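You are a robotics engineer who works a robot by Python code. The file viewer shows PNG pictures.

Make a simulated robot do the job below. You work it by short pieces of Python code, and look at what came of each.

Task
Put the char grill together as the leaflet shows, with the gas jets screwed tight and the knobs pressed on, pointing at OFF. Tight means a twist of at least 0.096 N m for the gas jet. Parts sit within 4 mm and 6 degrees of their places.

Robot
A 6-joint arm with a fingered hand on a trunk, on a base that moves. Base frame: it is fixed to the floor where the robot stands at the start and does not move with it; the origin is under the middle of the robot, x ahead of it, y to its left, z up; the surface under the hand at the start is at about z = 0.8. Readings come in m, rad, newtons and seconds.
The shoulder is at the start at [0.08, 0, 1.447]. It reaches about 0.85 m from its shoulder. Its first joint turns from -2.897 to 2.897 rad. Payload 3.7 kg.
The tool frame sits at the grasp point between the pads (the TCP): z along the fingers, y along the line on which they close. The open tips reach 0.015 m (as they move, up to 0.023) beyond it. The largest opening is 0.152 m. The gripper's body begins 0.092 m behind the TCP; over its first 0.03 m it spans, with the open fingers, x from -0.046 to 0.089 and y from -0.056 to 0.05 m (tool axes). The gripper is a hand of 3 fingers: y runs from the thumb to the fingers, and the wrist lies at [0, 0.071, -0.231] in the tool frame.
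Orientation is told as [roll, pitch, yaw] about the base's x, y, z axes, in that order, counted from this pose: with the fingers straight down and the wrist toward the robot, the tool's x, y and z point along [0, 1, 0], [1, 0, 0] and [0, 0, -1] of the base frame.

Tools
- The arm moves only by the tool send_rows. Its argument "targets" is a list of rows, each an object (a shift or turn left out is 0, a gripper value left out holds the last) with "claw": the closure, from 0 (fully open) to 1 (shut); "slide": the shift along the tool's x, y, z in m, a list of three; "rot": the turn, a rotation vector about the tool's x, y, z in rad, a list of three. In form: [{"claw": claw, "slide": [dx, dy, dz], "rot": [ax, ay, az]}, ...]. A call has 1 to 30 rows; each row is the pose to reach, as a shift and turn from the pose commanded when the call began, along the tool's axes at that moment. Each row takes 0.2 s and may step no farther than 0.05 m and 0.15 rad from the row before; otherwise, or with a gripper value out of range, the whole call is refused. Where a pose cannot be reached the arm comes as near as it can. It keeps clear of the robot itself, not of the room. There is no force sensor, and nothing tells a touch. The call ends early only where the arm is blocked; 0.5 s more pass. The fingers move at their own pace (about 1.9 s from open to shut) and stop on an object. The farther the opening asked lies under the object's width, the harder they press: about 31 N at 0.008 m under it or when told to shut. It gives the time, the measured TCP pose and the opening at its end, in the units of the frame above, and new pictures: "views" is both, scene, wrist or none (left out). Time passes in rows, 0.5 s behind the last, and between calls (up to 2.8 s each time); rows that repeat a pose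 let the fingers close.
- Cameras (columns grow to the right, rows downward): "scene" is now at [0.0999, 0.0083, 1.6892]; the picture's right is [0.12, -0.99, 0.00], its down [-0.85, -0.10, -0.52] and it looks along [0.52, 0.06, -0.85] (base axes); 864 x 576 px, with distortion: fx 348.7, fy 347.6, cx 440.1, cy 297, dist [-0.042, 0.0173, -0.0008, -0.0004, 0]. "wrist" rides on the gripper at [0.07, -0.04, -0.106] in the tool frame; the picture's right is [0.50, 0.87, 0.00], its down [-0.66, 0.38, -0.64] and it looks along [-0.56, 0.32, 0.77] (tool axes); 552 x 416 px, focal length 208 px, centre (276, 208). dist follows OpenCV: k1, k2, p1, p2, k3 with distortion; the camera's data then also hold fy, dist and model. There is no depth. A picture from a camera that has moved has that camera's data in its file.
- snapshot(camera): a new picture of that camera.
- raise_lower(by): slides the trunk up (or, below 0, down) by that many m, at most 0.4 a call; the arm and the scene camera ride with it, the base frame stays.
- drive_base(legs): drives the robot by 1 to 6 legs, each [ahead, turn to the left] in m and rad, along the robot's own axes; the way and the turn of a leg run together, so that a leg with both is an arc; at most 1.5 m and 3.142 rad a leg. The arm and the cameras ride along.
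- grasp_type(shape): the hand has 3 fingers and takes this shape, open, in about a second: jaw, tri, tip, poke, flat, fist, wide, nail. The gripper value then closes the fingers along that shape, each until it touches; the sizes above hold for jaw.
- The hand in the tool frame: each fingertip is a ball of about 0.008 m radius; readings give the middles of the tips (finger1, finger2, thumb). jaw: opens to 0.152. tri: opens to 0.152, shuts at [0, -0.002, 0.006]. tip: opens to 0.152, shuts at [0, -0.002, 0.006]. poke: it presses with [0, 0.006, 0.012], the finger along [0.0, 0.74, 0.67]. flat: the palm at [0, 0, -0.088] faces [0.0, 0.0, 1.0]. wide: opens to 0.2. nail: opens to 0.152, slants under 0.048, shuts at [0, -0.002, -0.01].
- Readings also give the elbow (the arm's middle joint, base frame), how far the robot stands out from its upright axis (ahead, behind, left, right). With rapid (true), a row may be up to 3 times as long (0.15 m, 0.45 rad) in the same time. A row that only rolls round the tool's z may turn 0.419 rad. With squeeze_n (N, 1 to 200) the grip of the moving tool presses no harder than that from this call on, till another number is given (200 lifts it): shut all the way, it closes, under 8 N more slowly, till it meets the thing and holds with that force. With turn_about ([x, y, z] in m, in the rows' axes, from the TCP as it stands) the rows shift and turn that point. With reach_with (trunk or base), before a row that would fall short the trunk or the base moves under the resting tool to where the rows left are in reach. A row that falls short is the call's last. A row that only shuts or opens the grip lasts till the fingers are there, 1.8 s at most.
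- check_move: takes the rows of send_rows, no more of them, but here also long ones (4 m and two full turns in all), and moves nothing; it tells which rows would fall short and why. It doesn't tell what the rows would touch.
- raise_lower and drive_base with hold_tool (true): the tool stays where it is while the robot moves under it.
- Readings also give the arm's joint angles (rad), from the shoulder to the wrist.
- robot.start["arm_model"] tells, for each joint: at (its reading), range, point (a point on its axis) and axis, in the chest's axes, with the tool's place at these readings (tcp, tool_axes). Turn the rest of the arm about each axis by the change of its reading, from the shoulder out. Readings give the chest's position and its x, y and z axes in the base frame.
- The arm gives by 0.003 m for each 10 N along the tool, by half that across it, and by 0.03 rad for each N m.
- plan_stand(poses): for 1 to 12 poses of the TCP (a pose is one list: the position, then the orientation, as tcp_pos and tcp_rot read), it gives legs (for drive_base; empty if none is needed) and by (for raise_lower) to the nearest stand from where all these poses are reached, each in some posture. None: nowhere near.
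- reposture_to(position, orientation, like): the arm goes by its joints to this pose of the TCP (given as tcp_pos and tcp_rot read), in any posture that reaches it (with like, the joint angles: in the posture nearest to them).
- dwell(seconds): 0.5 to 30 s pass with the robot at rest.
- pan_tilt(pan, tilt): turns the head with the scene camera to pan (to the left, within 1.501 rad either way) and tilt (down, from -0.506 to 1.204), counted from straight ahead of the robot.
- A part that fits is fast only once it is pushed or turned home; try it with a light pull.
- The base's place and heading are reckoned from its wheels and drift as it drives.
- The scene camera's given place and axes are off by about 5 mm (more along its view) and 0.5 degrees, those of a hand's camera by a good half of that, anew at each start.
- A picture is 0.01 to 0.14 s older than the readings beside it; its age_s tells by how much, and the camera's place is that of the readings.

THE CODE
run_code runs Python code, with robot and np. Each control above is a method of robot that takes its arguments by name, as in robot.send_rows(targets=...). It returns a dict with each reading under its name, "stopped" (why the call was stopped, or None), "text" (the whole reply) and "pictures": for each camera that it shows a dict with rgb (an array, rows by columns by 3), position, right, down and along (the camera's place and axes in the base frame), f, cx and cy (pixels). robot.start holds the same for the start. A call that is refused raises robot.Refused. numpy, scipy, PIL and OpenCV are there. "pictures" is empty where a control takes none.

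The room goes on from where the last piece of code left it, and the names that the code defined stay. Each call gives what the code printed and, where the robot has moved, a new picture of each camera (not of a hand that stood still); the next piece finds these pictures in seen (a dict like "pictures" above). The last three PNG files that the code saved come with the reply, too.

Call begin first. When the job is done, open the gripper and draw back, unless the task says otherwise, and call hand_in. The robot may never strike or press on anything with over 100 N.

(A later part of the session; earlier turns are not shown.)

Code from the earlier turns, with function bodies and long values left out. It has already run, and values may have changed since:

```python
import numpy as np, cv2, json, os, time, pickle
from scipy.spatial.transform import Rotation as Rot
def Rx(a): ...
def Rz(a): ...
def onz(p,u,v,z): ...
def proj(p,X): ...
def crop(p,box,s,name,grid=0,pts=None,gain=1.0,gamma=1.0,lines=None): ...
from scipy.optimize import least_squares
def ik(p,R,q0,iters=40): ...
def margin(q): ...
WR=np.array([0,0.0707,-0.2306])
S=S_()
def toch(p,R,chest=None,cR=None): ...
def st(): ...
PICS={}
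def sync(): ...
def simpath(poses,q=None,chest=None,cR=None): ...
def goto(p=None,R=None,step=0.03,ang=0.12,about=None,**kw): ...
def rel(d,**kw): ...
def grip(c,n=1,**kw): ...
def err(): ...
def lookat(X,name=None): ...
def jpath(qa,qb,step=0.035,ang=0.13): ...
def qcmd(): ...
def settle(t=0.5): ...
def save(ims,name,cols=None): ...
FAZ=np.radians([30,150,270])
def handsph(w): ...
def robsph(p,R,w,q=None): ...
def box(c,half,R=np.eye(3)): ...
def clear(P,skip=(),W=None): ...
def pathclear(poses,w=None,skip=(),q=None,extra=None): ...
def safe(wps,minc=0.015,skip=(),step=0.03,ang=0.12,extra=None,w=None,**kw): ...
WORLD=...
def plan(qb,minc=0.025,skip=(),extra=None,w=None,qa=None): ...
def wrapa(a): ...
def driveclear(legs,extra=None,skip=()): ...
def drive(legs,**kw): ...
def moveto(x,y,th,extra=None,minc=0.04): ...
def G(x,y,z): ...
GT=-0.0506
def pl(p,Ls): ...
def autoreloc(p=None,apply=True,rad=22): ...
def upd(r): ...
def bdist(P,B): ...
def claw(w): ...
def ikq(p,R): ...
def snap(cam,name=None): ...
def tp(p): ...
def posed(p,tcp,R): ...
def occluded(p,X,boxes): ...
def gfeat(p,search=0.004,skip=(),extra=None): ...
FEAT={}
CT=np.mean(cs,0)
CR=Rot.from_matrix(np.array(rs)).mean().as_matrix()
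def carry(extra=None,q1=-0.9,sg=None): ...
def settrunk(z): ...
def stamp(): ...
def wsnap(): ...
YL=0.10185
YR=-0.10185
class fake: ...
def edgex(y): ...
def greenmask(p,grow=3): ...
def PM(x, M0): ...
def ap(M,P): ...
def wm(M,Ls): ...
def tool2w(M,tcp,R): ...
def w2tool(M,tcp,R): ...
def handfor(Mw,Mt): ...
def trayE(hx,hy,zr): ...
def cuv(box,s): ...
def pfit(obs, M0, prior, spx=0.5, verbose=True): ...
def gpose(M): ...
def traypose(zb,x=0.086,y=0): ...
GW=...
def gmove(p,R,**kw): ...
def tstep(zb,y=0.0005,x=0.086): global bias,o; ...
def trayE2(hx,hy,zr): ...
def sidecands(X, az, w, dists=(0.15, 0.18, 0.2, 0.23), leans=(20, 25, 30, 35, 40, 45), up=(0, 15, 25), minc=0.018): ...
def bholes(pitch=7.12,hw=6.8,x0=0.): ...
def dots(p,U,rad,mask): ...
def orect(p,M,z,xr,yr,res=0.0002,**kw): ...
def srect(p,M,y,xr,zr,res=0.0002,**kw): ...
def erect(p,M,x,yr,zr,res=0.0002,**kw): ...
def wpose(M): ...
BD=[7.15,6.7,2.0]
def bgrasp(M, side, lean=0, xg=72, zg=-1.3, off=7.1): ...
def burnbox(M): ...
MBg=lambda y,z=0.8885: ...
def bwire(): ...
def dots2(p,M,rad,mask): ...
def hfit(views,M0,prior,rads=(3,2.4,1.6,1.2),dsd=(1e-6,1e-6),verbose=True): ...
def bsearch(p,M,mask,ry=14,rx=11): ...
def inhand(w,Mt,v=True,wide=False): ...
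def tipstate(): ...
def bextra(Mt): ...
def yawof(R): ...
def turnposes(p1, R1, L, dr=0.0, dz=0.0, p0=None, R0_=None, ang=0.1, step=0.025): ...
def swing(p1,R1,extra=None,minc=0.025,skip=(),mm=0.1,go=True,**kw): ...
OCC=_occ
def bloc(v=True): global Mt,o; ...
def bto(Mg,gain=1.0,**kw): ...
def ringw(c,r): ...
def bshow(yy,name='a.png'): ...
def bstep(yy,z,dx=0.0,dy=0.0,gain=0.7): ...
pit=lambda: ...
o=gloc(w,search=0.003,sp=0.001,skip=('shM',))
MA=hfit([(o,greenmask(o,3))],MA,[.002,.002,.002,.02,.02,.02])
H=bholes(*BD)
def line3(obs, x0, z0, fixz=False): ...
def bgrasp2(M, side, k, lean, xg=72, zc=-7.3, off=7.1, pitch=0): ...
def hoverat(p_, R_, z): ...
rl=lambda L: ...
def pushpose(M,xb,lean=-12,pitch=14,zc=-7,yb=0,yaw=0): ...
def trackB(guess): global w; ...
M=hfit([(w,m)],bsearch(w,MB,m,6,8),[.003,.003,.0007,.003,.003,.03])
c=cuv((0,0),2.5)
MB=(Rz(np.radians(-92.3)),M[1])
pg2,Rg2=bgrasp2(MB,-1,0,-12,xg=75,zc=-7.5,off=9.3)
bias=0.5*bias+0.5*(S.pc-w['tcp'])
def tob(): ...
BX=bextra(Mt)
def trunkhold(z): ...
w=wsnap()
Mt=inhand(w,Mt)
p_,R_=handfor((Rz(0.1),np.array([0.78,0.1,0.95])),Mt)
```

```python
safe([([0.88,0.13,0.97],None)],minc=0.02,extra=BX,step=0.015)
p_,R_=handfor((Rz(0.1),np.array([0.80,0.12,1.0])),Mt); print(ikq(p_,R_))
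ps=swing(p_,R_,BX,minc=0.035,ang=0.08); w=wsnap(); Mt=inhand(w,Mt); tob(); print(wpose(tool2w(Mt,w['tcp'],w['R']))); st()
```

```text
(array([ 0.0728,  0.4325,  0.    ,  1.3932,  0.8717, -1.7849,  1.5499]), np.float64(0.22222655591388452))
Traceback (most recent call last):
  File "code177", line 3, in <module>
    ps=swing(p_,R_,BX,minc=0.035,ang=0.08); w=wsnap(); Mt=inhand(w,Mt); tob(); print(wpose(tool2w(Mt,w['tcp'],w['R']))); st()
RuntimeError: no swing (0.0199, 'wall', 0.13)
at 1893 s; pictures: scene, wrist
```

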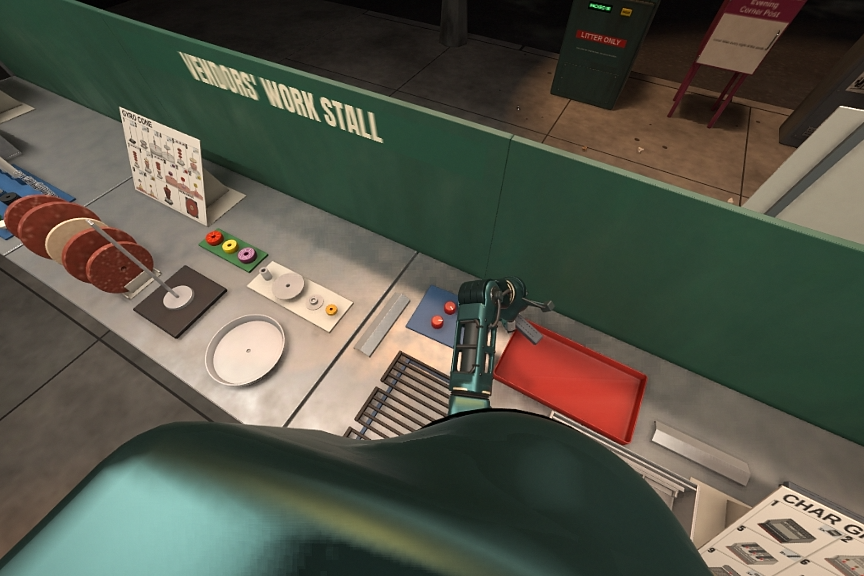

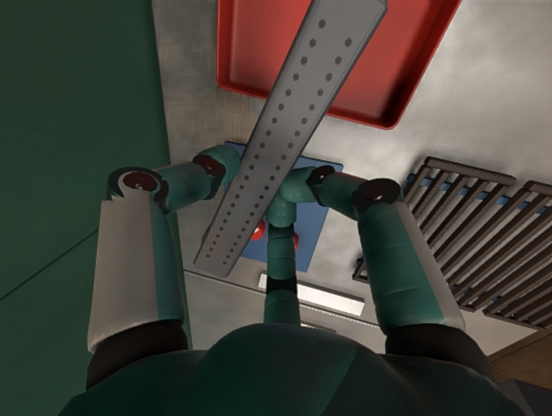

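```python
safe([([0.88,0.16,0.99],None)],minc=0.02,extra=BX,step=0.015)
print(driveclear([[-0.25,0]],BX)); drive([[-0.25,0]]); autoreloc(lookat([0.8,-0.2,0.85])); st()
p_,R_=handfor((Rz(0.1),np.array([0.56,0.16,1.02])),Mt); print(ikq(p_,R_))
ps=swing(p_,R_,BX,minc=0.035,ang=0.08); w=wsnap(); Mt=inhand(w,Mt); tob(); print(wpose(tool2w(Mt,w['tcp'],w['R']))); st()
p_,R_=handfor(MBg(YL,0.8865),Mt)
for h in (0,0.05,0.12):
    q,m=ikq(p_+[0,0,h],R_); print(round(m,2),clear(robsph(p_+[0,0,h],R_,0.06,q)))
```

```text
((np.float64(0.06904655279308093), 'legL'), array([ 0.0877,  0.0732, -0.0467]))
reloc: 935 of 1104, median 0.33 px, base shift [-0.4 -1.2] turn 0.0001
t 1898.7 p [0.6276 0.1706 0.9918] rpy [-0.001   0.206   2.7474] w 0.033 q [-0.447  0.271  0.     1.609 -0.637 -1.222 -2.339] chest [0.0855 0.0723 1.4765] base [ 0.0855  0.0723 -0.0534]
(array([-0.0029,  0.4701,  0.    ,  1.4047,  0.8694, -1.7655,  1.6316]), np.float64(0.24161960451707087))
swing lean 40 dz 0 dr 0.12 (0.0881, 'grates', 0.11) 57
  tips on burner [[78.5, -21.3, -5.1], [65.3, -20.9, -10.1], [72.5, 19.9, -4.7]]
(array([ 559.1,  160.3, 1021.1]), array([0.39, 0.99, 5.75]))
t 1911.6 p [0.6324 0.1501 1.0172] rpy [ 0.133   0.141  -1.4906] w 0.033 q [-0.002  0.469  0.     1.405  0.871 -1.766  1.632] chest [0.085  0.0728 1.4758] base [ 0.085   0.0728 -0.0534]
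0.39 (np.float64(0.00011370029757641793), 'gL')
0.17 (np.float64(0.01797842206064512), 'gL')
-0.02 (np.float64(0.0653962053687942), 'gL')
at 1912 s; pictures: scene, wrist
```

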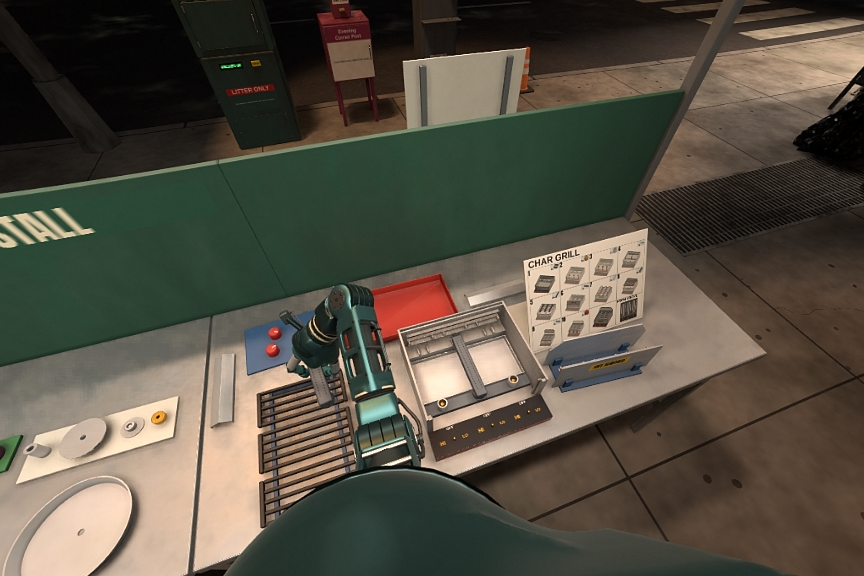

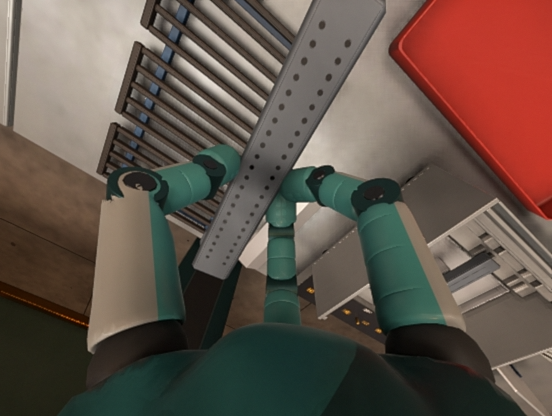

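```python
BX=bextra(Mt)
moveto(0.06,-0.2,-0.05,BX); autoreloc(lookat([0.75,0.1,0.85])); st(); w=wsnap(); Mt=inhand(w,Mt); tob()
MBr=lambda y,z,roll=0:(Rz(GT)@Rx(np.radians(roll)),G(0,y,z-0.028)+Rz(GT)@Rx(np.radians(roll))@[0,0,0.028])
p_,R_=handfor(MBr(YL,0.8865,3.5),Mt)
for h in (0,0.02,0.05,0.12):
    q,m=ikq(p_+[0,0,h],R_); print(round(m,2),clear(robsph(p_+[0,0,h],R_,0.059,q)))
p_,R_=handfor(MBr(YL-0.01,1.0,3.5),Mt); swing(p_,R_,BX,minc=0.03,ang=0.08)
OCC=[k for k in OCC]; Mw=bloc()
crop(o,(0,0,552,416),2.5,'a.png',gamma=0.8,lines=pl(o,GW+[ringw(G(0,yy,0.867),0.0138) for yy in (YL,YR)]+wm(MA,bwire())));
```

```text
[[0.0, 1.533], [-0.274, 0.0], [0.0, -1.529]] (np.float64(0.05737348048186993), 'gL')
reloc: 1579 of 1814, median 0.30 px, base shift [11.8 -1.2] turn -0.0050
t 1924.1 p [ 0.6072 -0.13    1.0159] rpy [ 0.129   0.137  -1.5146] w 0.0333 q [-0.003  0.475  0.     1.4    0.867 -1.766  1.632] chest [ 0.0587 -0.1959  1.4748] base [ 0.0587 -0.1959 -0.0715]
  tips on burner [[78.1, -22.0, -3.8], [64.6, -21.0, -10.2], [71.6, 19.9, -4.8]]
0.64 (np.float64(0.005113031220088909), 'gL')
0.59 (np.float64(0.011848070292935229), 'gL')
0.51 (np.float64(0.021005503725931393), 'gL')
0.35 (np.float64(0.06715756828596373), 'gL')
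swing lean 0 dz 0 dr 0 (0.0511, 'gB', 0.29) 2
[] [0. 0. 0.] socket [ -1.4  91.1 974.7] foot [161.6  91.7 974.7] roll 3.8 hand pitch 9.65 z -1.0
at 1926 s; pictures: scene, wrist, a.png
```

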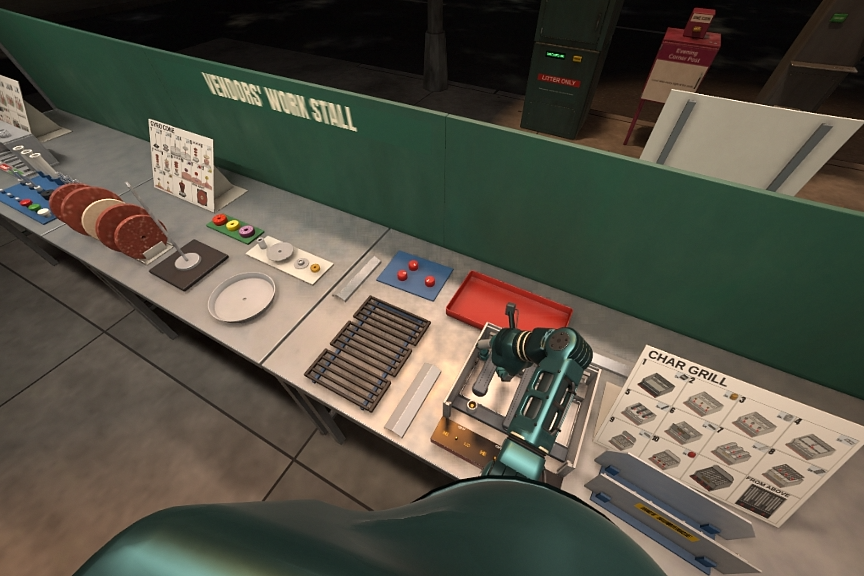

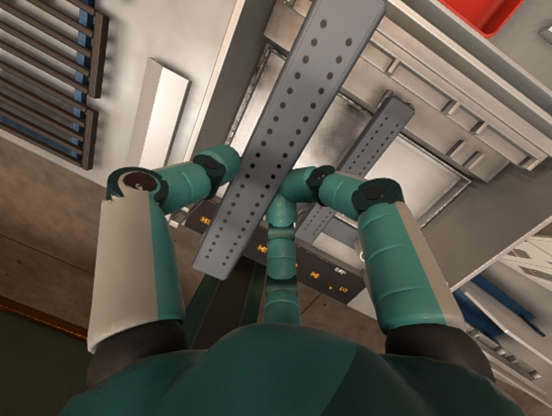

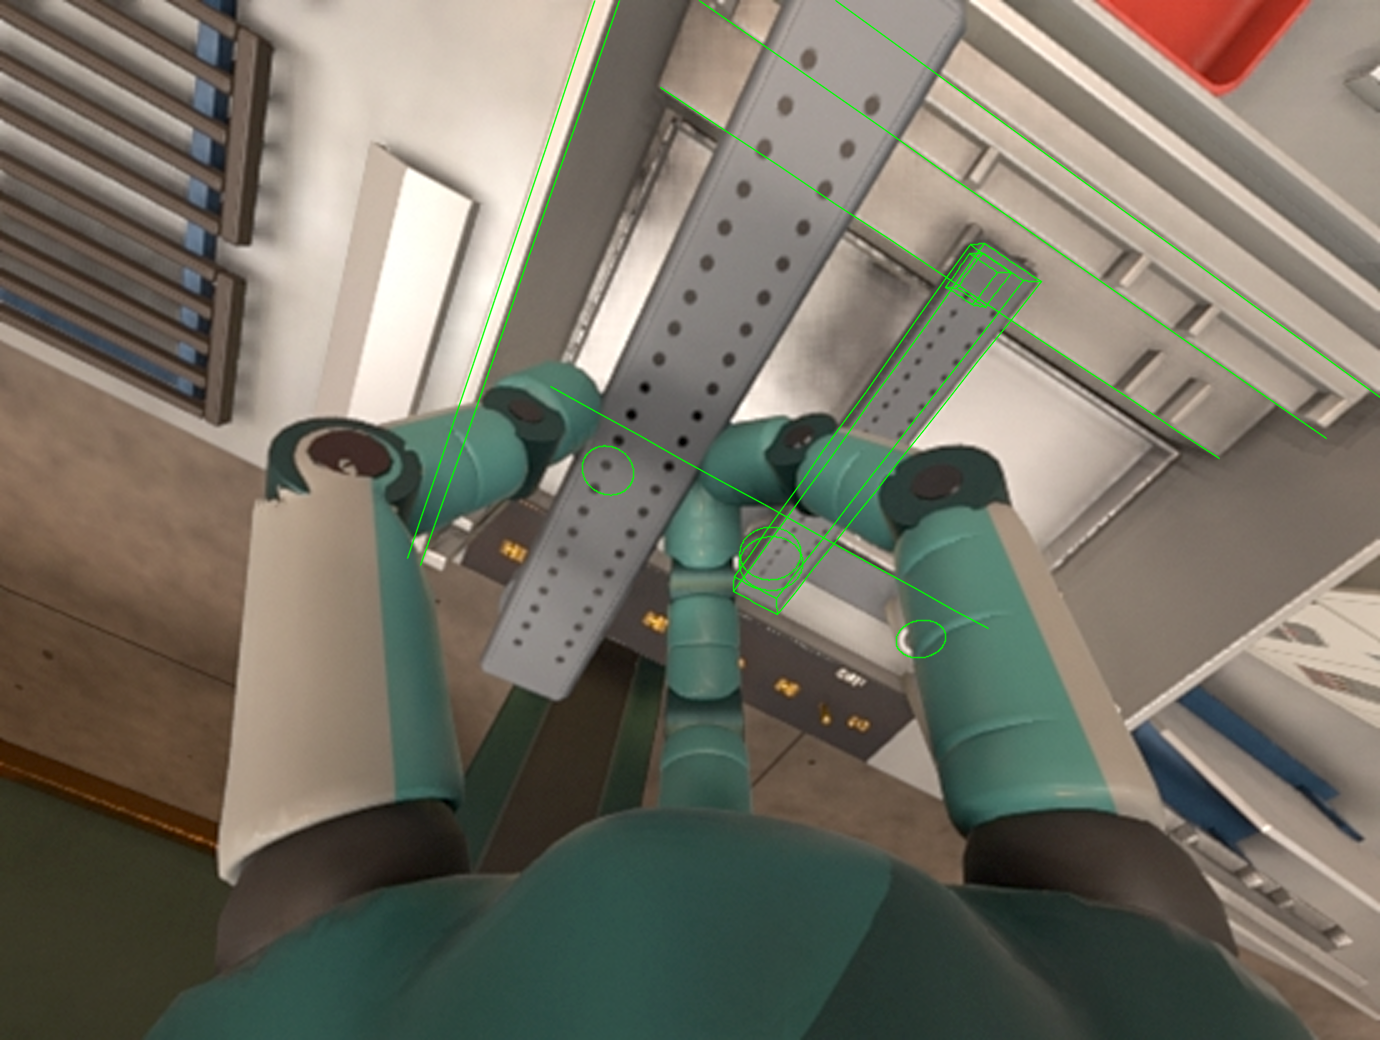

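```python
src='''
def handmask(p,grow=0.002,extra=None):
    t=p['tips']; Hs=[]
    for i,az in enumerate(FAZ):
        H=handsph(2*(np.hypot(*t[i,:2])-0.0085)); Hs.append(H[i*17:(i+1)*17])
    H=np.concatenate(Hs); H=H[H[:,2]>-0.095]
    if extra is not None: H=np.r_[H,extra]
    q=tp(p); m=np.zeros(p['rgb'].shape[:2],np.uint8); d=(H[:,:3]-CT)@CR[:,2]
    for (u,v),dd,r in zip(proj(q,H[:,:3]),d,H[:,3]):
        if dd>0.01 and abs(u)<3000 and abs(v)<3000: cv2.circle(m,(int(u),int(v)),int((r+grow)*208/dd*1.05),1,-1)
    m[322:]=1; return m>0
HOLES={}
def gloc(p,search=0.004,skip=(),extra=None,sp=0.002,verbose=True,edges=()):
    p=posed(p,(p['tcp']+p['position']-p['R']@CT)/2,p['R'])
    F=gfeat(p,search,skip,extra); m=handmask(p,extra=extra); X=[FEAT[n] for n in F]; U=[F[n] for n in F]; Wt=[1/0.3]*len(F); F=dict(F)
    for k,M in HOLES.items():
        if k in skip: continue
        D=dots2(p,M,min(3,search*1000),m); Hh=ap(M,bholes(*BD)); D={i:u for i,u in D.items() if not occluded(p,Hh[i]+[0,0,0.002],[o_ for o_ in OCC if o_!=k])}
        if len(D)<6: continue
        F[k+'#%d'%len(D)]=None
        for i,u in D.items(): X.append(Hh[i]); U.append(u); Wt.append(min(1,np.sqrt(4/len(D)))/0.25)
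    if not X: raise RuntimeError('no features')
    X=np.array(X);U=np.array(U);Wt=np.array(Wt)[:,None]
    mk=lambda x:posed(p,p['tcp']+x[:3],Rot.from_rotvec(x[3:]).as_matrix()@p['R'])
    def f(x):
        r=proj(mk(x),X)-U; n=np.linalg.norm(r,axis=1,keepdims=True)+1e-9
        return np.r_[(r/n*k_*np.sqrt(np.log1p((n/k_)**2))*Wt).ravel(),x/np.array([sp,sp,0.0006,0.002,0.002,0.002+sp])]
    x=np.zeros(6)
    for k_ in (3,0.7): s=least_squares(f,x,x_scale=0.001); x=s.x
    o=mk(x); o['sd']=np.sqrt(np.diag(np.linalg.inv(s.jac.T@s.jac)))[:3]; o['dx']=x; o['F']=F; o['med']=np.median(np.linalg.norm(proj(o,X)-U,axis=1))
    if verbose: print('gloc',list(F),'med %.2f'%o['med'],'shift',np.round(x*1000,1),'sd',np.round(o['sd']*1000,2))
    return o
'''
open('lib29.py','w').write(src); exec(src); print(len(handsph(0.03)))
HOLES['gbM']=MA
o_=gloc(snap('wrist'),extra=BX)
bloc(); bto(MBr(YL-0.004,0.95,3.5),step=0.012); bloc(); bto(MBr(YL,0.92,3.5),step=0.008); bloc(); bto(MBr(YL,0.903,3.5),gain=0.7,step=0.006); Mw=bloc(); print(o['med'],o['sd'])
crop(o,(130,100,430,330),4.5,'a.png',gamma=0.7,lines=pl(o,[ringw(G(0,YL,z),0.0138) for z in (0.867,0.8387)]+[ringw(ap(Mw,(0,0,-28))[0],0.0177)]));
```

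```text
80
gloc ['gbM#27'] med 0.10 shift [-0.3 -0.6 -0.4  0.3 -0.3 -0.8] sd [0.34 0.33 0.46]
['gbM#27'] [-0.3 -0.6 -0.4] socket [ -1.6  90.5 974.3] foot [161.4  91.1 974.3] roll 3.7 hand pitch 9.65 z -1.0
['kR', 'gbM#28'] [-0.5 -1.   0. ] socket [  0.2  98.9 920.1] foot [163.2  99.4 919.7] roll 3.4 hand pitch 9.74 z -1.0
['kL', 'gbM#27'] [ 0.  -0.5  0.1] socket [  0.5 103.5 891.5] foot [163.5 102.5 891.8] roll 3.8 hand pitch 9.77 z -1.0
['kL', 'gbM#28'] [ 0.4 -0.  -0.2] socket [  1.  100.4 874.8] foot [164.  100.4 874.7] roll 3.5 hand pitch 9.82 z -1.0
0.12688169991510637 [0.0002 0.0002 0.0002]
at 1929 s; pictures: scene, wrist, a.png
```

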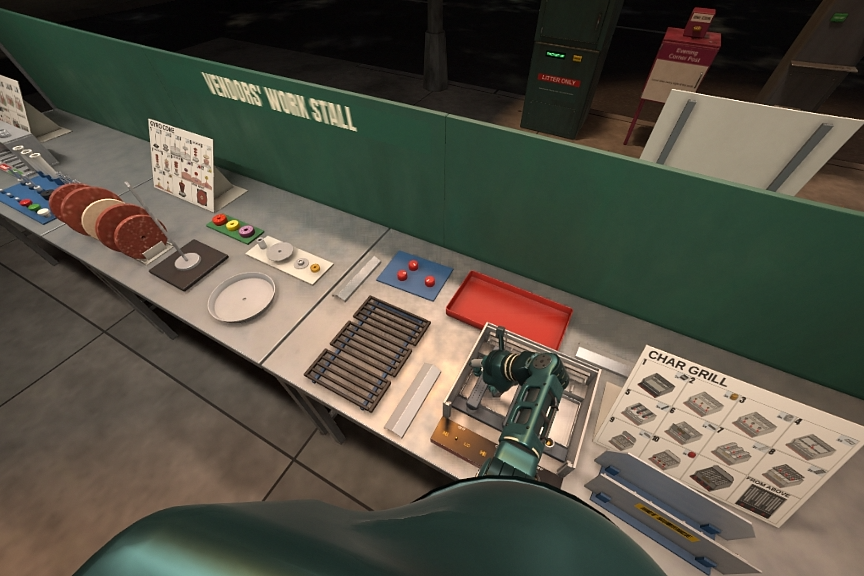

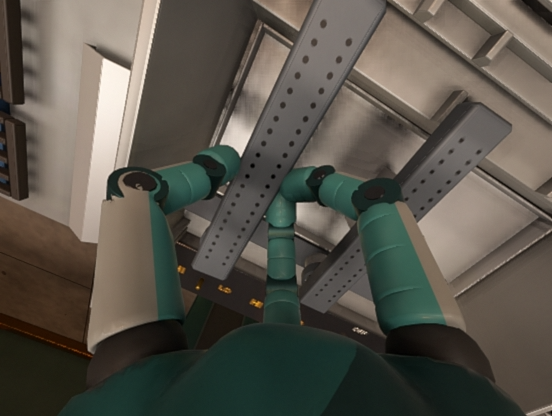

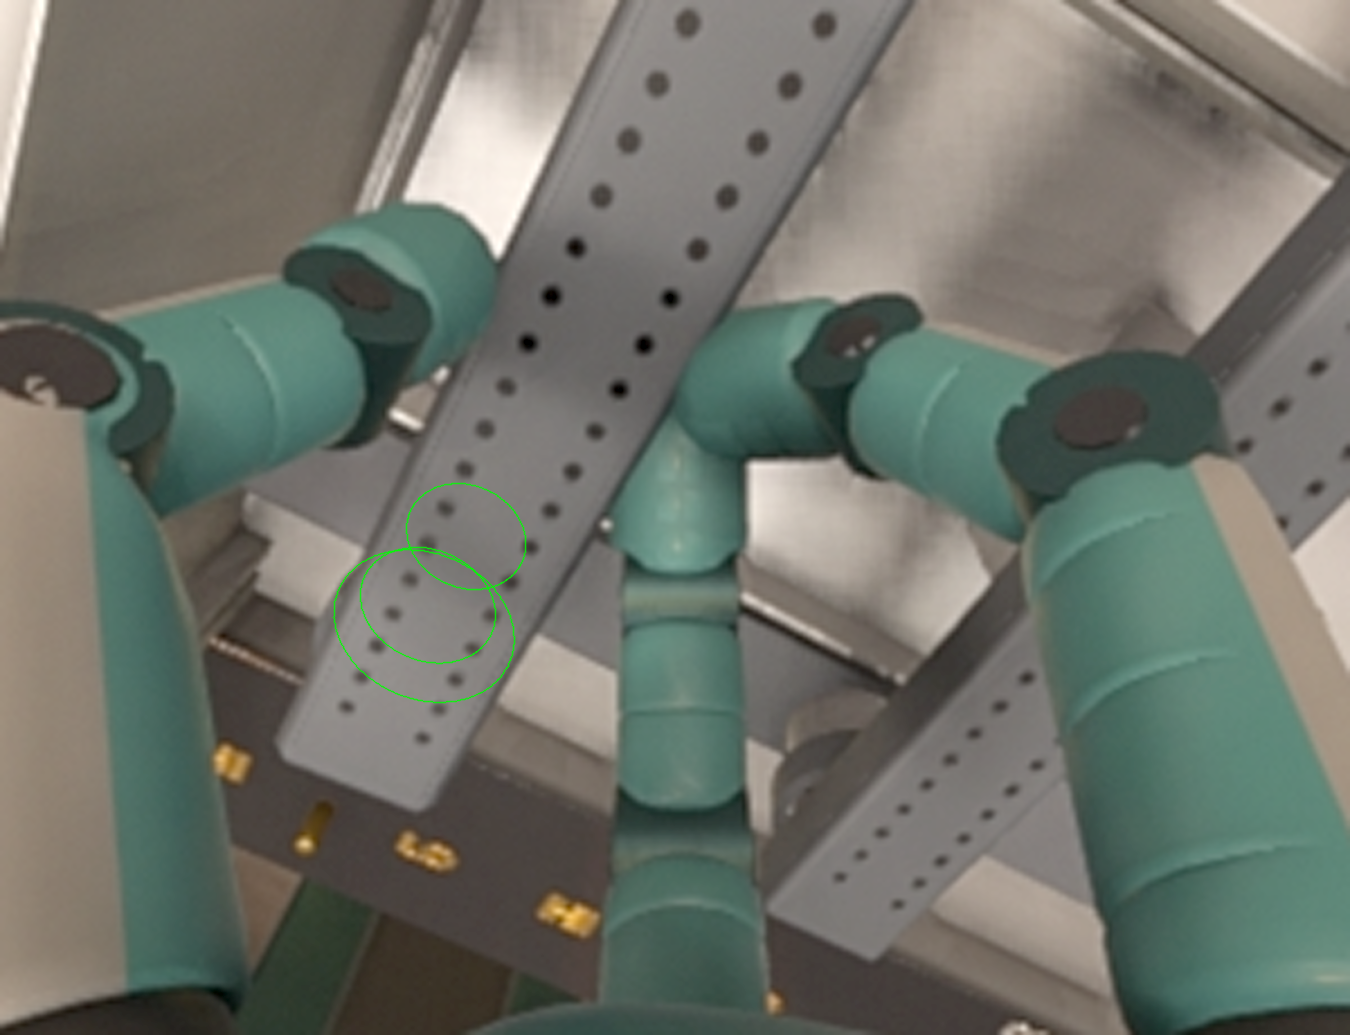

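```python
p0_=pit()
for z in (0.872,0.870,0.8685,0.867,0.8655,0.864,0.862,0.860):
    Mw=bstep(YL,z,dx=-0.0006,dy=0.0)
    if abs(pit()-p0_)>0.9: print('pitch changed'); break
tob()
```

```text
['gbM#27'] [0.1 0.1 0. ] socket [ -0.8 101.3 872.2] foot [162.2 101.3 871.9] roll 3.3 hand pitch 9.83 z -1.0
['kL', 'gbM#26'] [-0.4 -0.7 -0.4] socket [ -1.1 103.3 869.5] foot [161.9 103.5 869.1] roll 3.4 hand pitch 9.87 z -1.0
['kL', 'gbM#27'] [-0.7 -0.6 -0.1] socket [  0.2 101.9 869.2] foot [163.2 101.9 868.9] roll 3.5 hand pitch 9.85 z -1.0
['kL', 'gbM#27'] [-0.7  0.  -0.2] socket [ -1.2 102.3 866.7] foot [161.8 102.3 866.3] roll 3.4 hand pitch 9.88 z -1.0
['gbM#27'] [-0.4 -0.1  0.4] socket [ -1.  102.4 865.9] foot [162.  102.3 865.5] roll 3.4 hand pitch 9.88 z -1.0
['gbM#27'] [-0.4 -0.3  0. ] socket [ -0.2 100.6 863.5] foot [162.8 100.4 863.1] roll 3.5 hand pitch 9.87 z -1.0
['kL', 'gbM#28'] [ 0.4 -0.7 -0.2] socket [ -0.5 101.6 862.9] foot [162.5 101.7 862.4] roll 3.4 hand pitch 9.90 z -1.0
['gbM#28'] [ 0.3 -0.4 -0.2] socket [ -0.9 101.5 859.2] foot [162.1 101.5 858.8] roll 3.5 hand pitch 9.88 z -1.0
  tips on burner [[78.1, -22.0, -3.7], [64.6, -21.0, -10.2], [71.6, 19.9, -4.9]]
at 1935 s; pictures: scene, wrist
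```

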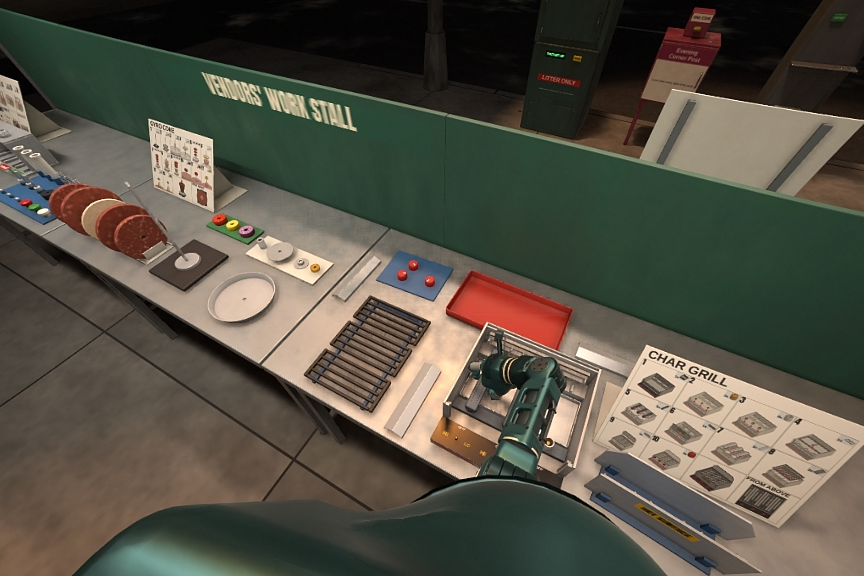

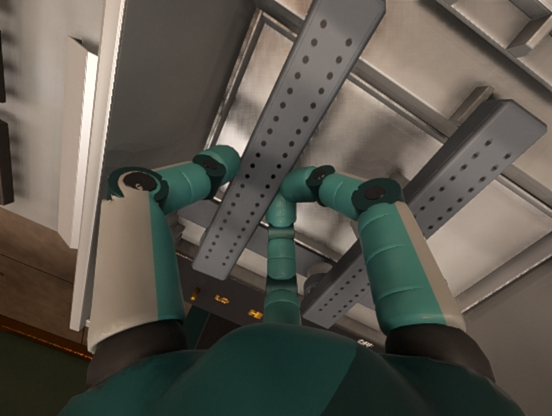

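```python
rel([0,0,-0.0008]); Mw=bloc()
grip(1.0,squeeze_n=2); grip(1.0,n=2); Mw=bloc(); print(*tipstate())
grip(claw(0.062)); Mw=bloc(); print(*tipstate())
rel([0,0,0.012],step=0.004); rel([0,-0.003,0.02],step=0.008)
def seated(Mw,skip=()):
    w=snap('wrist'); ex=bextra(w2tool(Mw,w['tcp'],w['R'])); o=gloc(w,search=0.003,sp=0.001,extra=ex,skip=skip)
    M=hfit([(o,greenmask(o,3))],Mw,[.002,.002,.002,.05,.02,.02]); print(gpose(M)); return M,o
ML,o=seated(Mw,('shL',)); rel([0,-0.02,0.07],step=0.02); settle(); ML,o=seated(ML,('shL',))
FEAT.pop('shL'); WORLD['gbL']=burnbox(ML); OCC.append('gbL'); HOLES['gbL']=ML
```

```text
['gbM#28'] [ 0.4 -0.3 -0.3] socket [ -0.7 101.4 859.3] foot [162.3 101.4 858.8] roll 3.4 hand pitch 9.91 z -1.0
['gbM#29'] [-0.2 -0.7 -0.3] socket [ -1.2 102.2 858.5] foot [161.8 100.5 858.5] roll 2.5 hand pitch 9.73 z -0.2
w 33.9 r [16.   8.3 38.9] [5.5 5.8 7.5]
['kL', 'gbM#27'] [ 0.3 -0.7 -1.1] socket [ -1.4 100.9 858.3] foot [161.6 100.5 858.5] roll 0.1 hand pitch 9.68 z -1.1
w 62.6 r [38.6 39.9 39.1] [5.8 6.7 5.8]
gloc ['kL', 'gbM#32'] med 0.11 shift [ 0.3 -0.4  0.1  0.1 -0.6 -1.8] sd [0.18 0.2  0.26]
hfit [44] rms 0.07 d [ 0.  -0.  -0.2] [-0.    0.1  -0.03] dims [7.15 6.7 ] sd [0.03 0.06 0.15] [0.7  0.13 0.03]
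(array([ -1.4, 100.8, 886.2]), array([ 0.14,  0.04, -0.16]))
gloc ['kL', 'HIL', 'shR', 'gbM#31'] med 0.12 shift [-0.6  0.1 -0.3  1.2  0.6 -0.8] sd [0.25 0.27 0.33]
hfit [38] rms 0.05 d [0.1 0.1 0.1] [ 0.09 -0.1  -0.02] dims [7.15 6.7 ] sd [0.04 0.1  0.3 ] [1.33 0.26 0.06]
(array([ -1.4, 100.9, 886.3]), array([ 0.24, -0.06, -0.18]))
at 1942 s; pictures: scene, wrist
```

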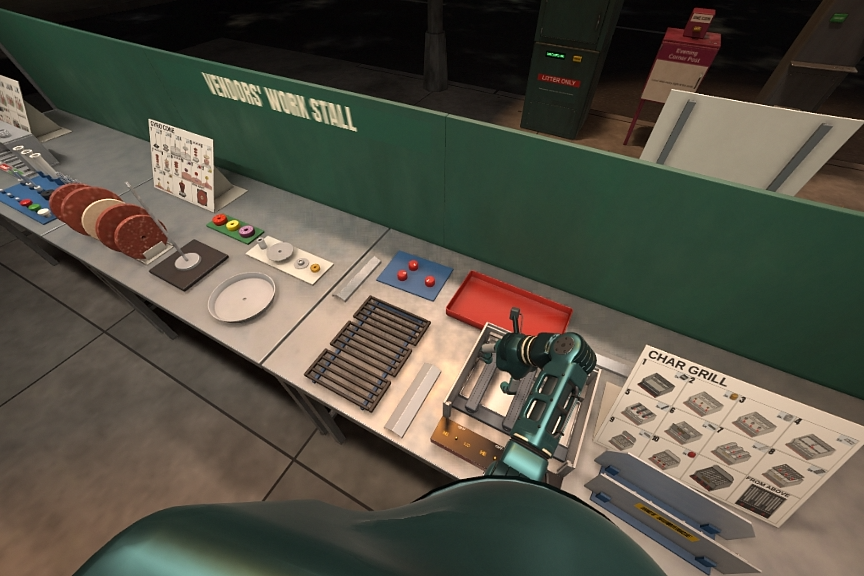

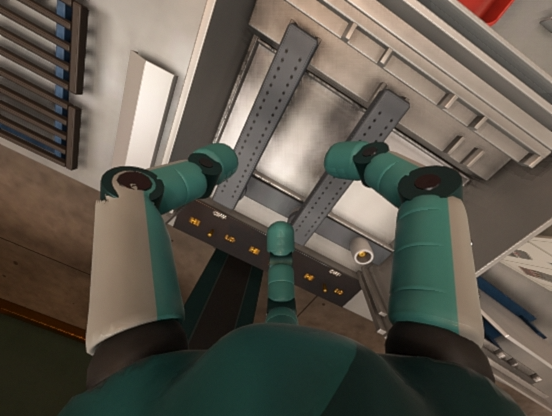

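```python
stamp()
MC=(Rz(np.radians(87.2)),np.array([0.8188,-0.783,0.828]))
for k in ('t0','t1','t2','t3','t4'):
    w=PICS[k]; m=greenmask(w,2)
    try:
        M=hfit([(w,m)],bsearch(w,MC,m,10,10),[.003,.003,.0007,.003,.003,.03],verbose=False); print(k,hfit.n,round(hfit.rms,2),wpose(M))
    except Exception as e: print(k,e)
for k in ('leaf','leafback','lrib1','lrib2','legR','table'): print(k,WORLD[k])
save([PICS[k]['rgb'] for k in ('t0','t1','t2','t3')],'a.png',2)
```

```text
02:47 sim 1942.3
t0 30 0.28 (array([ 821.2, -777.5,  828.8]), array([ 0.02, -0.11, 86.98]))
t1 44 0.12 (array([ 820.7, -784.6,  829. ]), array([ 0.03, -0.18, 87.09]))
t2 6 0.07 (array([ 820.4, -777.3,  828.1]), array([ 0.01, -0.01, 86.96]))
t3 need at least one array to concatenate
t4 24 0.08 (array([ 820.7, -785.3,  828.3]), array([-0.01, -0.03, 87.05]))
leaf (array([ 0.6399, -0.6266,  0.9323]), array([0.212, 0.153, 0.004]), array([[-0.0477,  0.4833, -0.8742],
       [-0.9989, -0.0239,  0.0413],
       [-0.0009,  0.8751,  0.4839]]))
leafback (array([ 0.665 , -0.6275,  0.8025]), array([0.095 , 0.2075, 0.0025]), array([[ 0.9986,  0.052 ,  0.    ],
       [-0.052 ,  0.9986, -0.    ],
       [-0.    ,  0.    ,  1.    ]]))
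lrib1 (array([ 0.66 , -0.503,  0.85 ]), array([0.085, 0.003, 0.085]), array([[ 0.8764,  0.052 , -0.4788],
       [-0.0456,  0.9986,  0.0249],
       [ 0.4794,  0.    ,  0.8776]]))
lrib2 (array([ 0.648, -0.755,  0.85 ]), array([0.085, 0.003, 0.085]), array([[ 0.8764,  0.052 , -0.4788],
       [-0.0456,  0.9986,  0.0249],
       [ 0.4794,  0.    ,  0.8776]]))
legR (array([ 0.67, -1.08,  0.38]), array([0.3306, 0.05  , 0.38  ]), array([[ 0.9982,  0.0605,  0.    ],
       [-0.0605,  0.9982, -0.    ],
       [-0.    ,  0.    ,  1.    ]]))
table (array([0.722, 0.182, 0.775]), array([0.358, 1.33 , 0.025]), array([[ 0.9986,  0.052 ,  0.    ],
       [-0.052 ,  0.9986, -0.    ],
       [-0.    ,  0.    ,  1.    ]]))
at 1942 s; pictures: a.png
```

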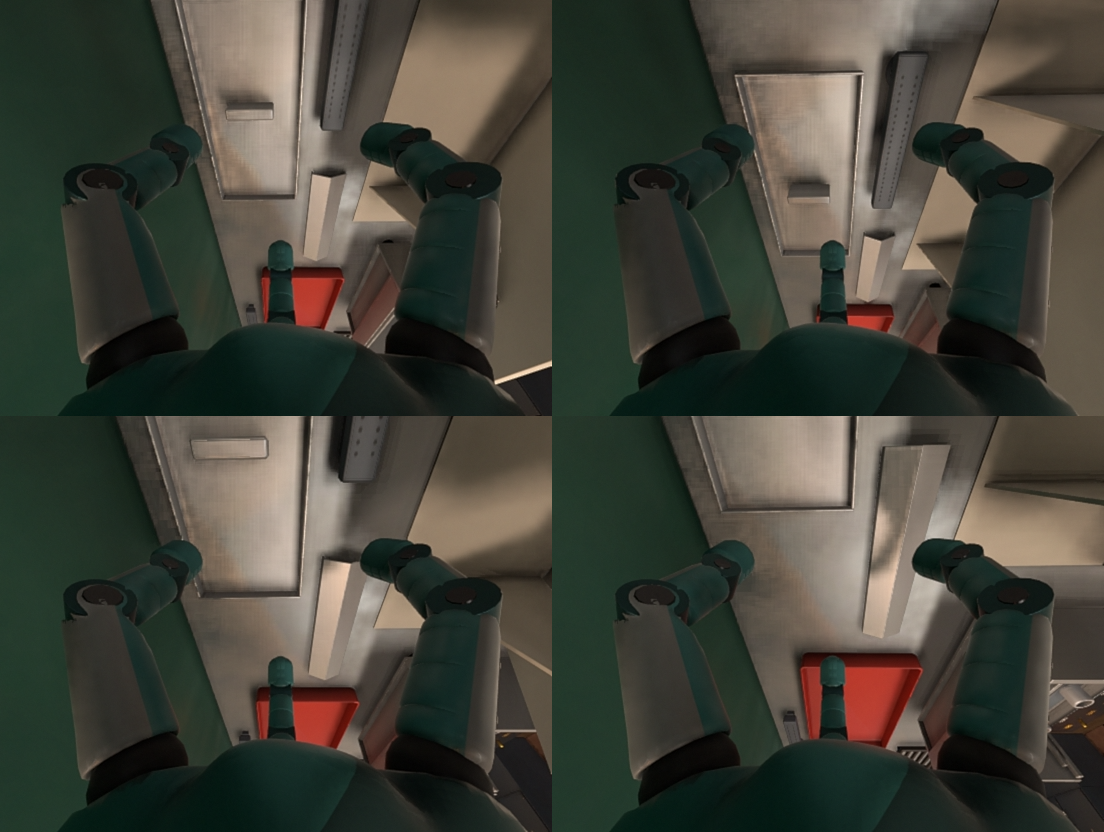

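```python
MC=(Rz(np.radians(87.07)),np.array([0.8207,-0.785,0.8285])); WORLD['burnC']=burnbox(MC)
def armsph(p_,R_,w,q):
    P=robsph(p_,R_,w,q); return np.r_[P,[[*(p_+R_@WR),0.052]]]
def standok(x,y,th):
    body=np.array([[a,b,z,0.02] for z in (0.4,0.6,0.775,0.85,0.92,1.05) for a in (-0.066,-0.15) for b in (-0.085,0,0.085)]+[[0.17*np.cos(a),0.195*np.sin(a),0.14,0.11] for a in np.arange(0,6.28,0.4)])
    return clear(np.c_[body[:,:3]@Rz(th).T+[x,y,0],body[:,3]])[0]
res=[]; t0=time.time()
stands=[(edgex(y)+dx,y,th) for y in (-0.45,-0.55,-0.65,-0.72) for dx in (0.005,) for th in (-0.05,)]+[(x,y,th) for x in (0.1,0.2,0.28) for y in (-0.9,-1.0,-1.1,-1.2,-1.3,-1.4) for th in (0.3,0.8)]+[(x,y,1.3) for x in (0.4,0.5,0.6,0.7,0.8) for y in (-1.35,-1.42,-1.5)]
stands=[s_ for s_ in stands if standok(*s_)>0.03]; print(len(stands),stands)
for s_ in stands:
  for z in (1.478,1.42,1.36,1.3):
    with fake(*s_,z):
      for side_ in (1,-1):
        for k in (0,1,2):
          for lean in (-12,-6,0,6,12):
            p_,R_=bgrasp2(MC,side_,k,lean,xg=76,off=9); q,m=ikq(p_,R_)
            if m<0.12 or q[3]<0.25: continue
            c_=clear(armsph(p_,R_,0.056,q),('table','burnC','leafback'))
            res.append((round(float(c_[0]),3),c_[1],np.round(s_,2).tolist(),z,side_,k,lean,round(float(m),2)))
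print(time.time()-t0)
for key in [(1,0),(-1,0),(1,1),(1,2),(-1,1),(-1,2)]:
    print(key); [print('   ',r) for r in sorted([r for r in res if r[4:6]==key],key=lambda r:-r[0])[:4]]
```

```text
11 [(0.3367, -0.45, -0.05), (0.3315, -0.55, -0.05), (0.3263, -0.65, -0.05), (0.1, -1.4, 0.3), (0.1, -1.4, 0.8), (0.2, -1.4, 0.8), (0.4, -1.5, 1.3), (0.5, -1.5, 1.3), (0.6, -1.5, 1.3), (0.7, -1.5, 1.3), (0.8, -1.5, 1.3)]
22.809389352798462
(1, 0)
    (-0.017, 'leaf', [0.33, -0.55, -0.05], 1.478, 1, 0, -12, 0.3)
    (-0.019, 'leaf', [0.34, -0.45, -0.05], 1.478, 1, 0, -6, 0.52)
    (-0.031, 'leaf', [0.34, -0.45, -0.05], 1.42, 1, 0, -12, 0.5)
    (-0.031, 'leaf', [0.33, -0.55, -0.05], 1.478, 1, 0, -6, 0.36)
(-1, 0)
    (0.008, 'leaf', [0.34, -0.45, -0.05], 1.36, -1, 0, 6, 0.21)
    (-0.016, 'leaf', [0.33, -0.55, -0.05], 1.42, -1, 0, 12, 0.17)
(1, 1)
    (0.016, 'leaf', [0.33, -0.55, -0.05], 1.42, 1, 1, 0, 0.22)
    (0.008, 'leaf', [0.33, -0.65, -0.05], 1.42, 1, 1, -6, 0.27)
    (0.001, 'leaf', [0.33, -0.65, -0.05], 1.478, 1, 1, 6, 0.46)
    (-0.022, 'leaf', [0.33, -0.65, -0.05], 1.478, 1, 1, 12, 0.46)
(1, 2)
    (0.001, 'leaf', [0.33, -0.55, -0.05], 1.42, 1, 2, -6, 0.41)
    (-0.002, 'leaf', [0.33, -0.55, -0.05], 1.478, 1, 2, 6, 0.53)
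    (-0.005, 'leaf', [0.34, -0.45, -0.05], 1.42, 1, 2, 0, 0.5)
    (-0.006, 'leaf', [0.33, -0.65, -0.05], 1.478, 1, 2, 6, 0.51)
(-1, 1)
    (-0.006, 'leaf', [0.33, -0.55, -0.05], 1.478, -1, 1, -6, 0.57)
    (-0.009, 'leaf', [0.34, -0.45, -0.05], 1.42, -1, 1, -12, 0.55)
    (-0.009, 'leaf', [0.33, -0.65, -0.05], 1.478, -1, 1, -6, 0.63)
    (-0.011, 'leaf', [0.34, -0.45, -0.05], 1.478, -1, 1, 0, 0.48)
(-1, 2)
    (0.005, 'leaf', [0.33, -0.55, -0.05], 1.42, -1, 2, -12, 0.37)
    (-0.002, 'leaf', [0.33, -0.65, -0.05], 1.478, -1, 2, -6, 0.51)
    (-0.023, 'leaf', [0.33, -0.65, -0.05], 1.478, -1, 2, 0, 0.76)
    (-0.026, 'leaf', [0.33, -0.65, -0.05], 1.42, -1, 2, -12, 0.63)
at 1942 s; pictures: none, as the robot has not moved
```

```python
res=[]; t0=time.time()
for y in np.arange(-0.30,-0.70,-0.04):
  s_=(edgex(y)+0.012,y,-0.05)
  for z in np.arange(1.478,1.29,-0.015):
    with fake(*s_,z):
      for side_,k in ((-1,0),(1,1),(-1,2),(1,2)):
          for lean in (-4,0,4,8):
           for pitch in (-8,0,8):
            p_,R_=bgrasp2(MC,side_,k,lean,xg=76,off=9,pitch=pitch); wv=p_+R_@WR-(S.chest+S.cR@[0.08,0,0])
            if not 0.52<np.linalg.norm(wv)<0.66: continue
            q,m=ikq(p_,R_)
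            if m<0.10 or q[3]<0.25: continue
            c_=clear(armsph(p_,R_,0.056,q),('table','burnC','leafback'))
            res.append((round(float(c_[0]),3),c_[1],np.round(s_,2).tolist(),round(float(z),3),side_,k,lean,pitch,round(float(m),2),round(float(q[3]),2)))
print(time.time()-t0)
for key in [(-1,0),(1,1),(1,2),(-1,2)]:
    print(key); [print('   ',r) for r in sorted([r for r in res if r[4:6]==key],key=lambda r:-r[0])[:7]]
```

```text
49.354339838027954
(-1, 0)
    (0.038, 'leaf', [0.33, -0.66, -0.05], 1.463, -1, 0, 8, 0, 0.23, 0.26)
    (0.034, 'leaf', [0.33, -0.62, -0.05], 1.433, -1, 0, 4, 0, 0.25, 0.28)
    (0.032, 'leaf', [0.33, -0.62, -0.05], 1.448, -1, 0, 8, -8, 0.26, 0.3)
    (0.029, 'leaf', [0.34, -0.58, -0.05], 1.448, -1, 0, 8, 0, 0.31, 0.34)
    (0.028, 'leaf', [0.34, -0.58, -0.05], 1.403, -1, 0, 0, 8, 0.21, 0.27)
    (0.026, 'leaf', [0.33, -0.62, -0.05], 1.433, -1, 0, 4, 8, 0.27, 0.36)
    (0.024, 'leaf', [0.34, -0.54, -0.05], 1.418, -1, 0, 4, 8, 0.28, 0.34)
(1, 1)
    (0.026, 'leaf', [0.33, -0.66, -0.05], 1.478, 1, 1, 0, 8, 0.3, 0.34)
    (0.021, 'leaf', [0.33, -0.62, -0.05], 1.448, 1, 1, -4, 8, 0.36, 0.39)
    (0.016, 'leaf', [0.34, -0.58, -0.05], 1.478, 1, 1, 4, 8, 0.35, 0.38)
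    (0.015, 'leaf', [0.34, -0.46, -0.05], 1.373, 1, 1, -4, 8, 0.23, 0.26)
    (0.014, 'leaf', [0.34, -0.54, -0.05], 1.463, 1, 1, 4, 8, 0.35, 0.39)
    (0.014, 'leaf', [0.33, -0.62, -0.05], 1.433, 1, 1, -4, 0, 0.31, 0.38)
    (0.012, 'leaf', [0.34, -0.58, -0.05], 1.418, 1, 1, -4, 0, 0.26, 0.36)
(1, 2)
    (0.022, 'leaf', [0.33, -0.62, -0.05], 1.478, 1, 2, 0, -8, 0.36, 0.39)
    (0.021, 'leaf', [0.34, -0.46, -0.05], 1.433, 1, 2, 0, -8, 0.25, 0.29)
    (0.019, 'leaf', [0.34, -0.54, -0.05], 1.463, 1, 2, 0, -8, 0.36, 0.39)
    (0.019, 'leaf', [0.33, -0.66, -0.05], 1.478, 1, 2, 0, -8, 0.4, 0.43)
    (0.015, 'leaf', [0.34, -0.5, -0.05], 1.448, 1, 2, 0, -8, 0.38, 0.42)
    (0.015, 'leaf', [0.34, -0.58, -0.05], 1.448, 1, 2, -4, -8, 0.43, 0.46)
    (0.012, 'leaf', [0.34, -0.5, -0.05], 1.433, 1, 2, -4, 0, 0.37, 0.4)
(-1, 2)
    (0.007, 'leaf', [0.34, -0.54, -0.05], 1.463, -1, 2, -4, 0, 0.26, 0.29)
    (0.006, 'leaf', [0.34, -0.5, -0.05], 1.463, -1, 2, -4, 8, 0.36, 0.39)
    (0.003, 'leaf', [0.34, -0.54, -0.05], 1.478, -1, 2, -4, 8, 0.44, 0.48)
    (0.003, 'leaf', [0.34, -0.58, -0.05], 1.478, -1, 2, -4, 0, 0.37, 0.41)
    (-0.001, 'leaf', [0.34, -0.5, -0.05], 1.478, -1, 2, 0, 8, 0.37, 0.4)
    (-0.003, 'leaf', [0.35, -0.38, -0.05], 1.373, -1, 2, -4, 8, 0.27, 0.31)
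    (-0.005, 'leaf', [0.34, -0.46, -0.05], 1.433, -1, 2, -4, 8, 0.47, 0.51)
at 1942 s; pictures: none, as the robot has not moved
```

```python
grip(claw(0.058),squeeze_n=200)
def station2(x,y,th=-0.052,sg=None,extra=None,q1=-0.9):
    settrunk(1.478); carry(extra,q1=q1,sg=sg); moveto(x-0.12,y+0.12*0.052,th,extra); autoreloc(lookat([0.75,0.1,0.85]))
    d=np.array([x,y])-S.base[:2]; h=np.arctan2(d[1],d[0]); print('rest',d,h)
    legs=[[0,wrapa(h-S.base[2])],[np.linalg.norm(d),0]] if abs(wrapa(h-S.base[2]))>0.04 else [[np.linalg.norm(d),0]]
    c=driveclear(legs,extra); print(legs,c)
    if c[0][0]<0.015: raise RuntimeError('too near')
    drive(legs); autoreloc(lookat([0.75,0.1,0.85])); st()
station2(0.334,-0.60,sg=1)
for lean in (4,6):
  for z in np.arange(1.47,1.39,-0.01):
    with fake(*S.base,z):
        p_,R_=bgrasp2(MC,-1,0,lean,xg=76,off=9); q,m=ikq(p_,R_); print(lean,round(z,3),round(m,2),round(q[3],2),clear(armsph(p_,R_,0.056,q),('table','burnC','leafback')))
```

```text
[[-0.08, 0.0], [0.0, -0.969], [0.468, 0.0], [0.0, 0.988]] (np.float64(0.05432141430628064), 'table')
reloc: 779 of 1027, median 0.47 px, base shift [-13.5  -5.7] turn 0.0022
rest [ 0.1173 -0.0153] -0.12953280422192065
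[[0, np.float64(-0.10984277219595562)], [np.float64(0.1182566395212397), 0]] ((np.float64(0.02804790329722114), 'table'), array([ 0.334 , -0.6   , -0.1295]))
reloc: 381 of 564, median 0.49 px, base shift [-0.7 -0.1] turn -0.0029
t 1961.7 p [ 0.7953 -0.3428  1.2654] rpy [ 0.906   0.228  -1.6753] w 0.0574 q [-0.897  0.3    0.     2.445  0.003 -1.496  2.199] chest [ 0.3322 -0.6018  1.4747] base [ 0.3322 -0.6018 -0.1235]
4 1.47 -1 0.13 (np.float64(0.04744530454673531), 'lrib2')
4 1.46 -1 0.15 (np.float64(0.04744530454673531), 'lrib2')
4 1.45 -1 0.18 (np.float64(0.047102959479083925), 'leaf')
4 1.44 -1 0.27 (np.float64(0.037570270452448234), 'leaf')
4 1.43 -1 0.44 (np.float64(0.019705851262277155), 'leaf')
4 1.42 0.19 0.45 (np.float64(0.014875510873477465), 'leaf')
4 1.41 0.1 0.59 (np.float64(-0.0014586270430131665), 'leaf')
4 1.4 0.03 0.69 (np.float64(-0.013747303065761468), 'leaf')
4 1.39 -0.03 0.77 (np.float64(-0.024216787175551698), 'leaf')
6 1.47 -1 0.13 (np.float64(0.04644831659624452), 'lrib2')
6 1.46 -1 0.15 (np.float64(0.04644831659624452), 'lrib2')
6 1.45 -1 0.28 (np.float64(0.03678719431562247), 'leaf')
6 1.44 0.18 0.21 (np.float64(0.03971834793647318), 'leaf')
6 1.43 0.22 0.51 (np.float64(0.012092047608399034), 'leaf')
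6 1.42 0.13 0.63 (np.float64(-0.0009691072629732511), 'leaf')
6 1.41 0.07 0.72 (np.float64(-0.012377247718358624), 'leaf')
6 1.4 0.01 0.8 (np.float64(-0.022273229151885565), 'leaf')
6 1.39 -0.04 0.86 (np.float64(-0.031114359957948194), 'leaf')
at 1962 s; pictures: scene, wrist
```

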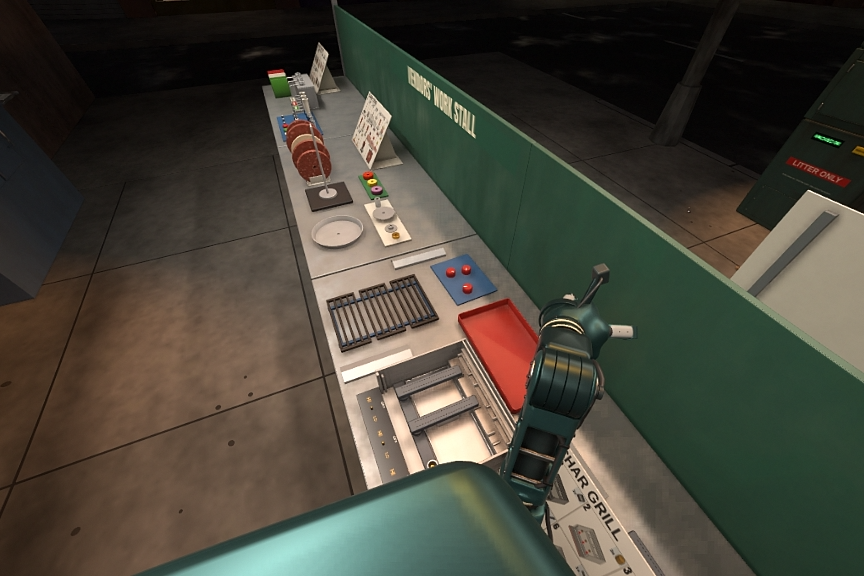

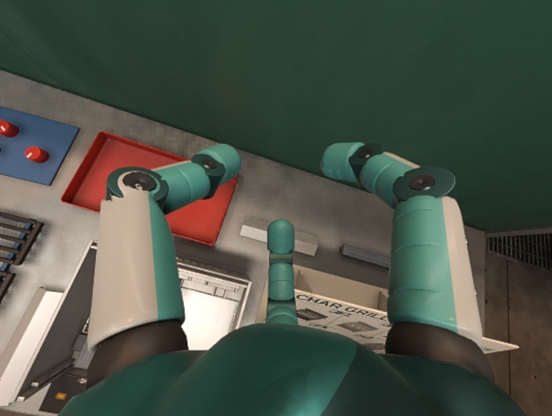

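```python
def straight(p_,R_,q4=0.33):
    # height above p_ at which the elbow has this bend with the present trunk
    pc,Rc=toch(p_+[0,0,0.10],R_); q=ikq(p_+[0,0,0.10],R_)[0]
    for dz in np.arange(0.10,-0.03,-0.0005):
        q,e=ik(*toch(p_+[0,0,dz],R_),q,60)
        if q[3]<q4: return dz,q
pC,RC=bgrasp2(MC,-1,0,5.5,xg=76,off=9.3,zc=-7.8)
dz,qh=straight(pC,RC); print(dz,qh,margin(qh),clear(armsph(pC+[0,0,dz],RC,0.058,qh)))
with fake(*S.base,S.chest[2]-dz): print(clear(armsph(pC,RC,0.058,qh),('burnC',)),bdist(armsph(pC,RC,0.058,qh),WORLD['leaf']).min())
for up_ in (0.01,0.02,0.03,0.05):
    q,e=ik(*toch(pC+[0,0,dz+up_],RC),qh+[0,-0.05,0,0.1,0,0,0]); print(up_,np.round(q,2),round(margin(q),2),clear(armsph(pC+[0,0,dz+up_],RC,0.058,q)))
qs=plan(qh,0.03); print(np.round(qs,2)); qa=qcmd(); poses=[]
for qb in qs: poses+=jpath(qa,qb); qa=qb
print(len(poses),pathclear(poses),simpath(poses))
```

```text
0.04049999999999995 [ 0.0868  0.778   0.      0.3132 -0.0905 -1.687  -0.142 ] 0.2782993422648062 (np.float64(0.024633046302917523), 'burnC')
(np.float64(0.009497149778929653), 'table') 0.029871316704050563
0.01 [ 0.09  0.7   0.    0.53 -0.09 -1.82 -0.15] 0.18 (np.float64(0.03389978482126849), 'burnC')
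0.02 [ 0.09  0.66  0.    0.64 -0.1  -1.9  -0.16] 0.11 (np.float64(0.04343924093080745), 'burnC')
0.03 [ 0.09  0.64  0.    0.73 -0.1  -1.96 -0.17] 0.04 (np.float64(0.052571803350934226), 'leaf')
0.05 [ 0.09  0.61  0.    0.87 -0.1  -2.07 -0.18] -0.06 (np.float64(0.05550434973218729), 'leaf')
[[-0.36  0.51  0.    1.33 -0.04 -1.78  1.01]
 [ 0.09  0.78  0.    0.31 -0.09 -1.69 -0.14]]
20 (0.0245, 'burnC', 0.21) (array([ 0.0868,  0.7778,  0.    ,  0.3138, -0.0905, -1.6873, -0.1421]), np.float64(0.20825329108073332), np.float64(6.501666461766753e-06), np.float64(0.14993595081816724))
at 1962 s; pictures: none, as the robot has not moved
```

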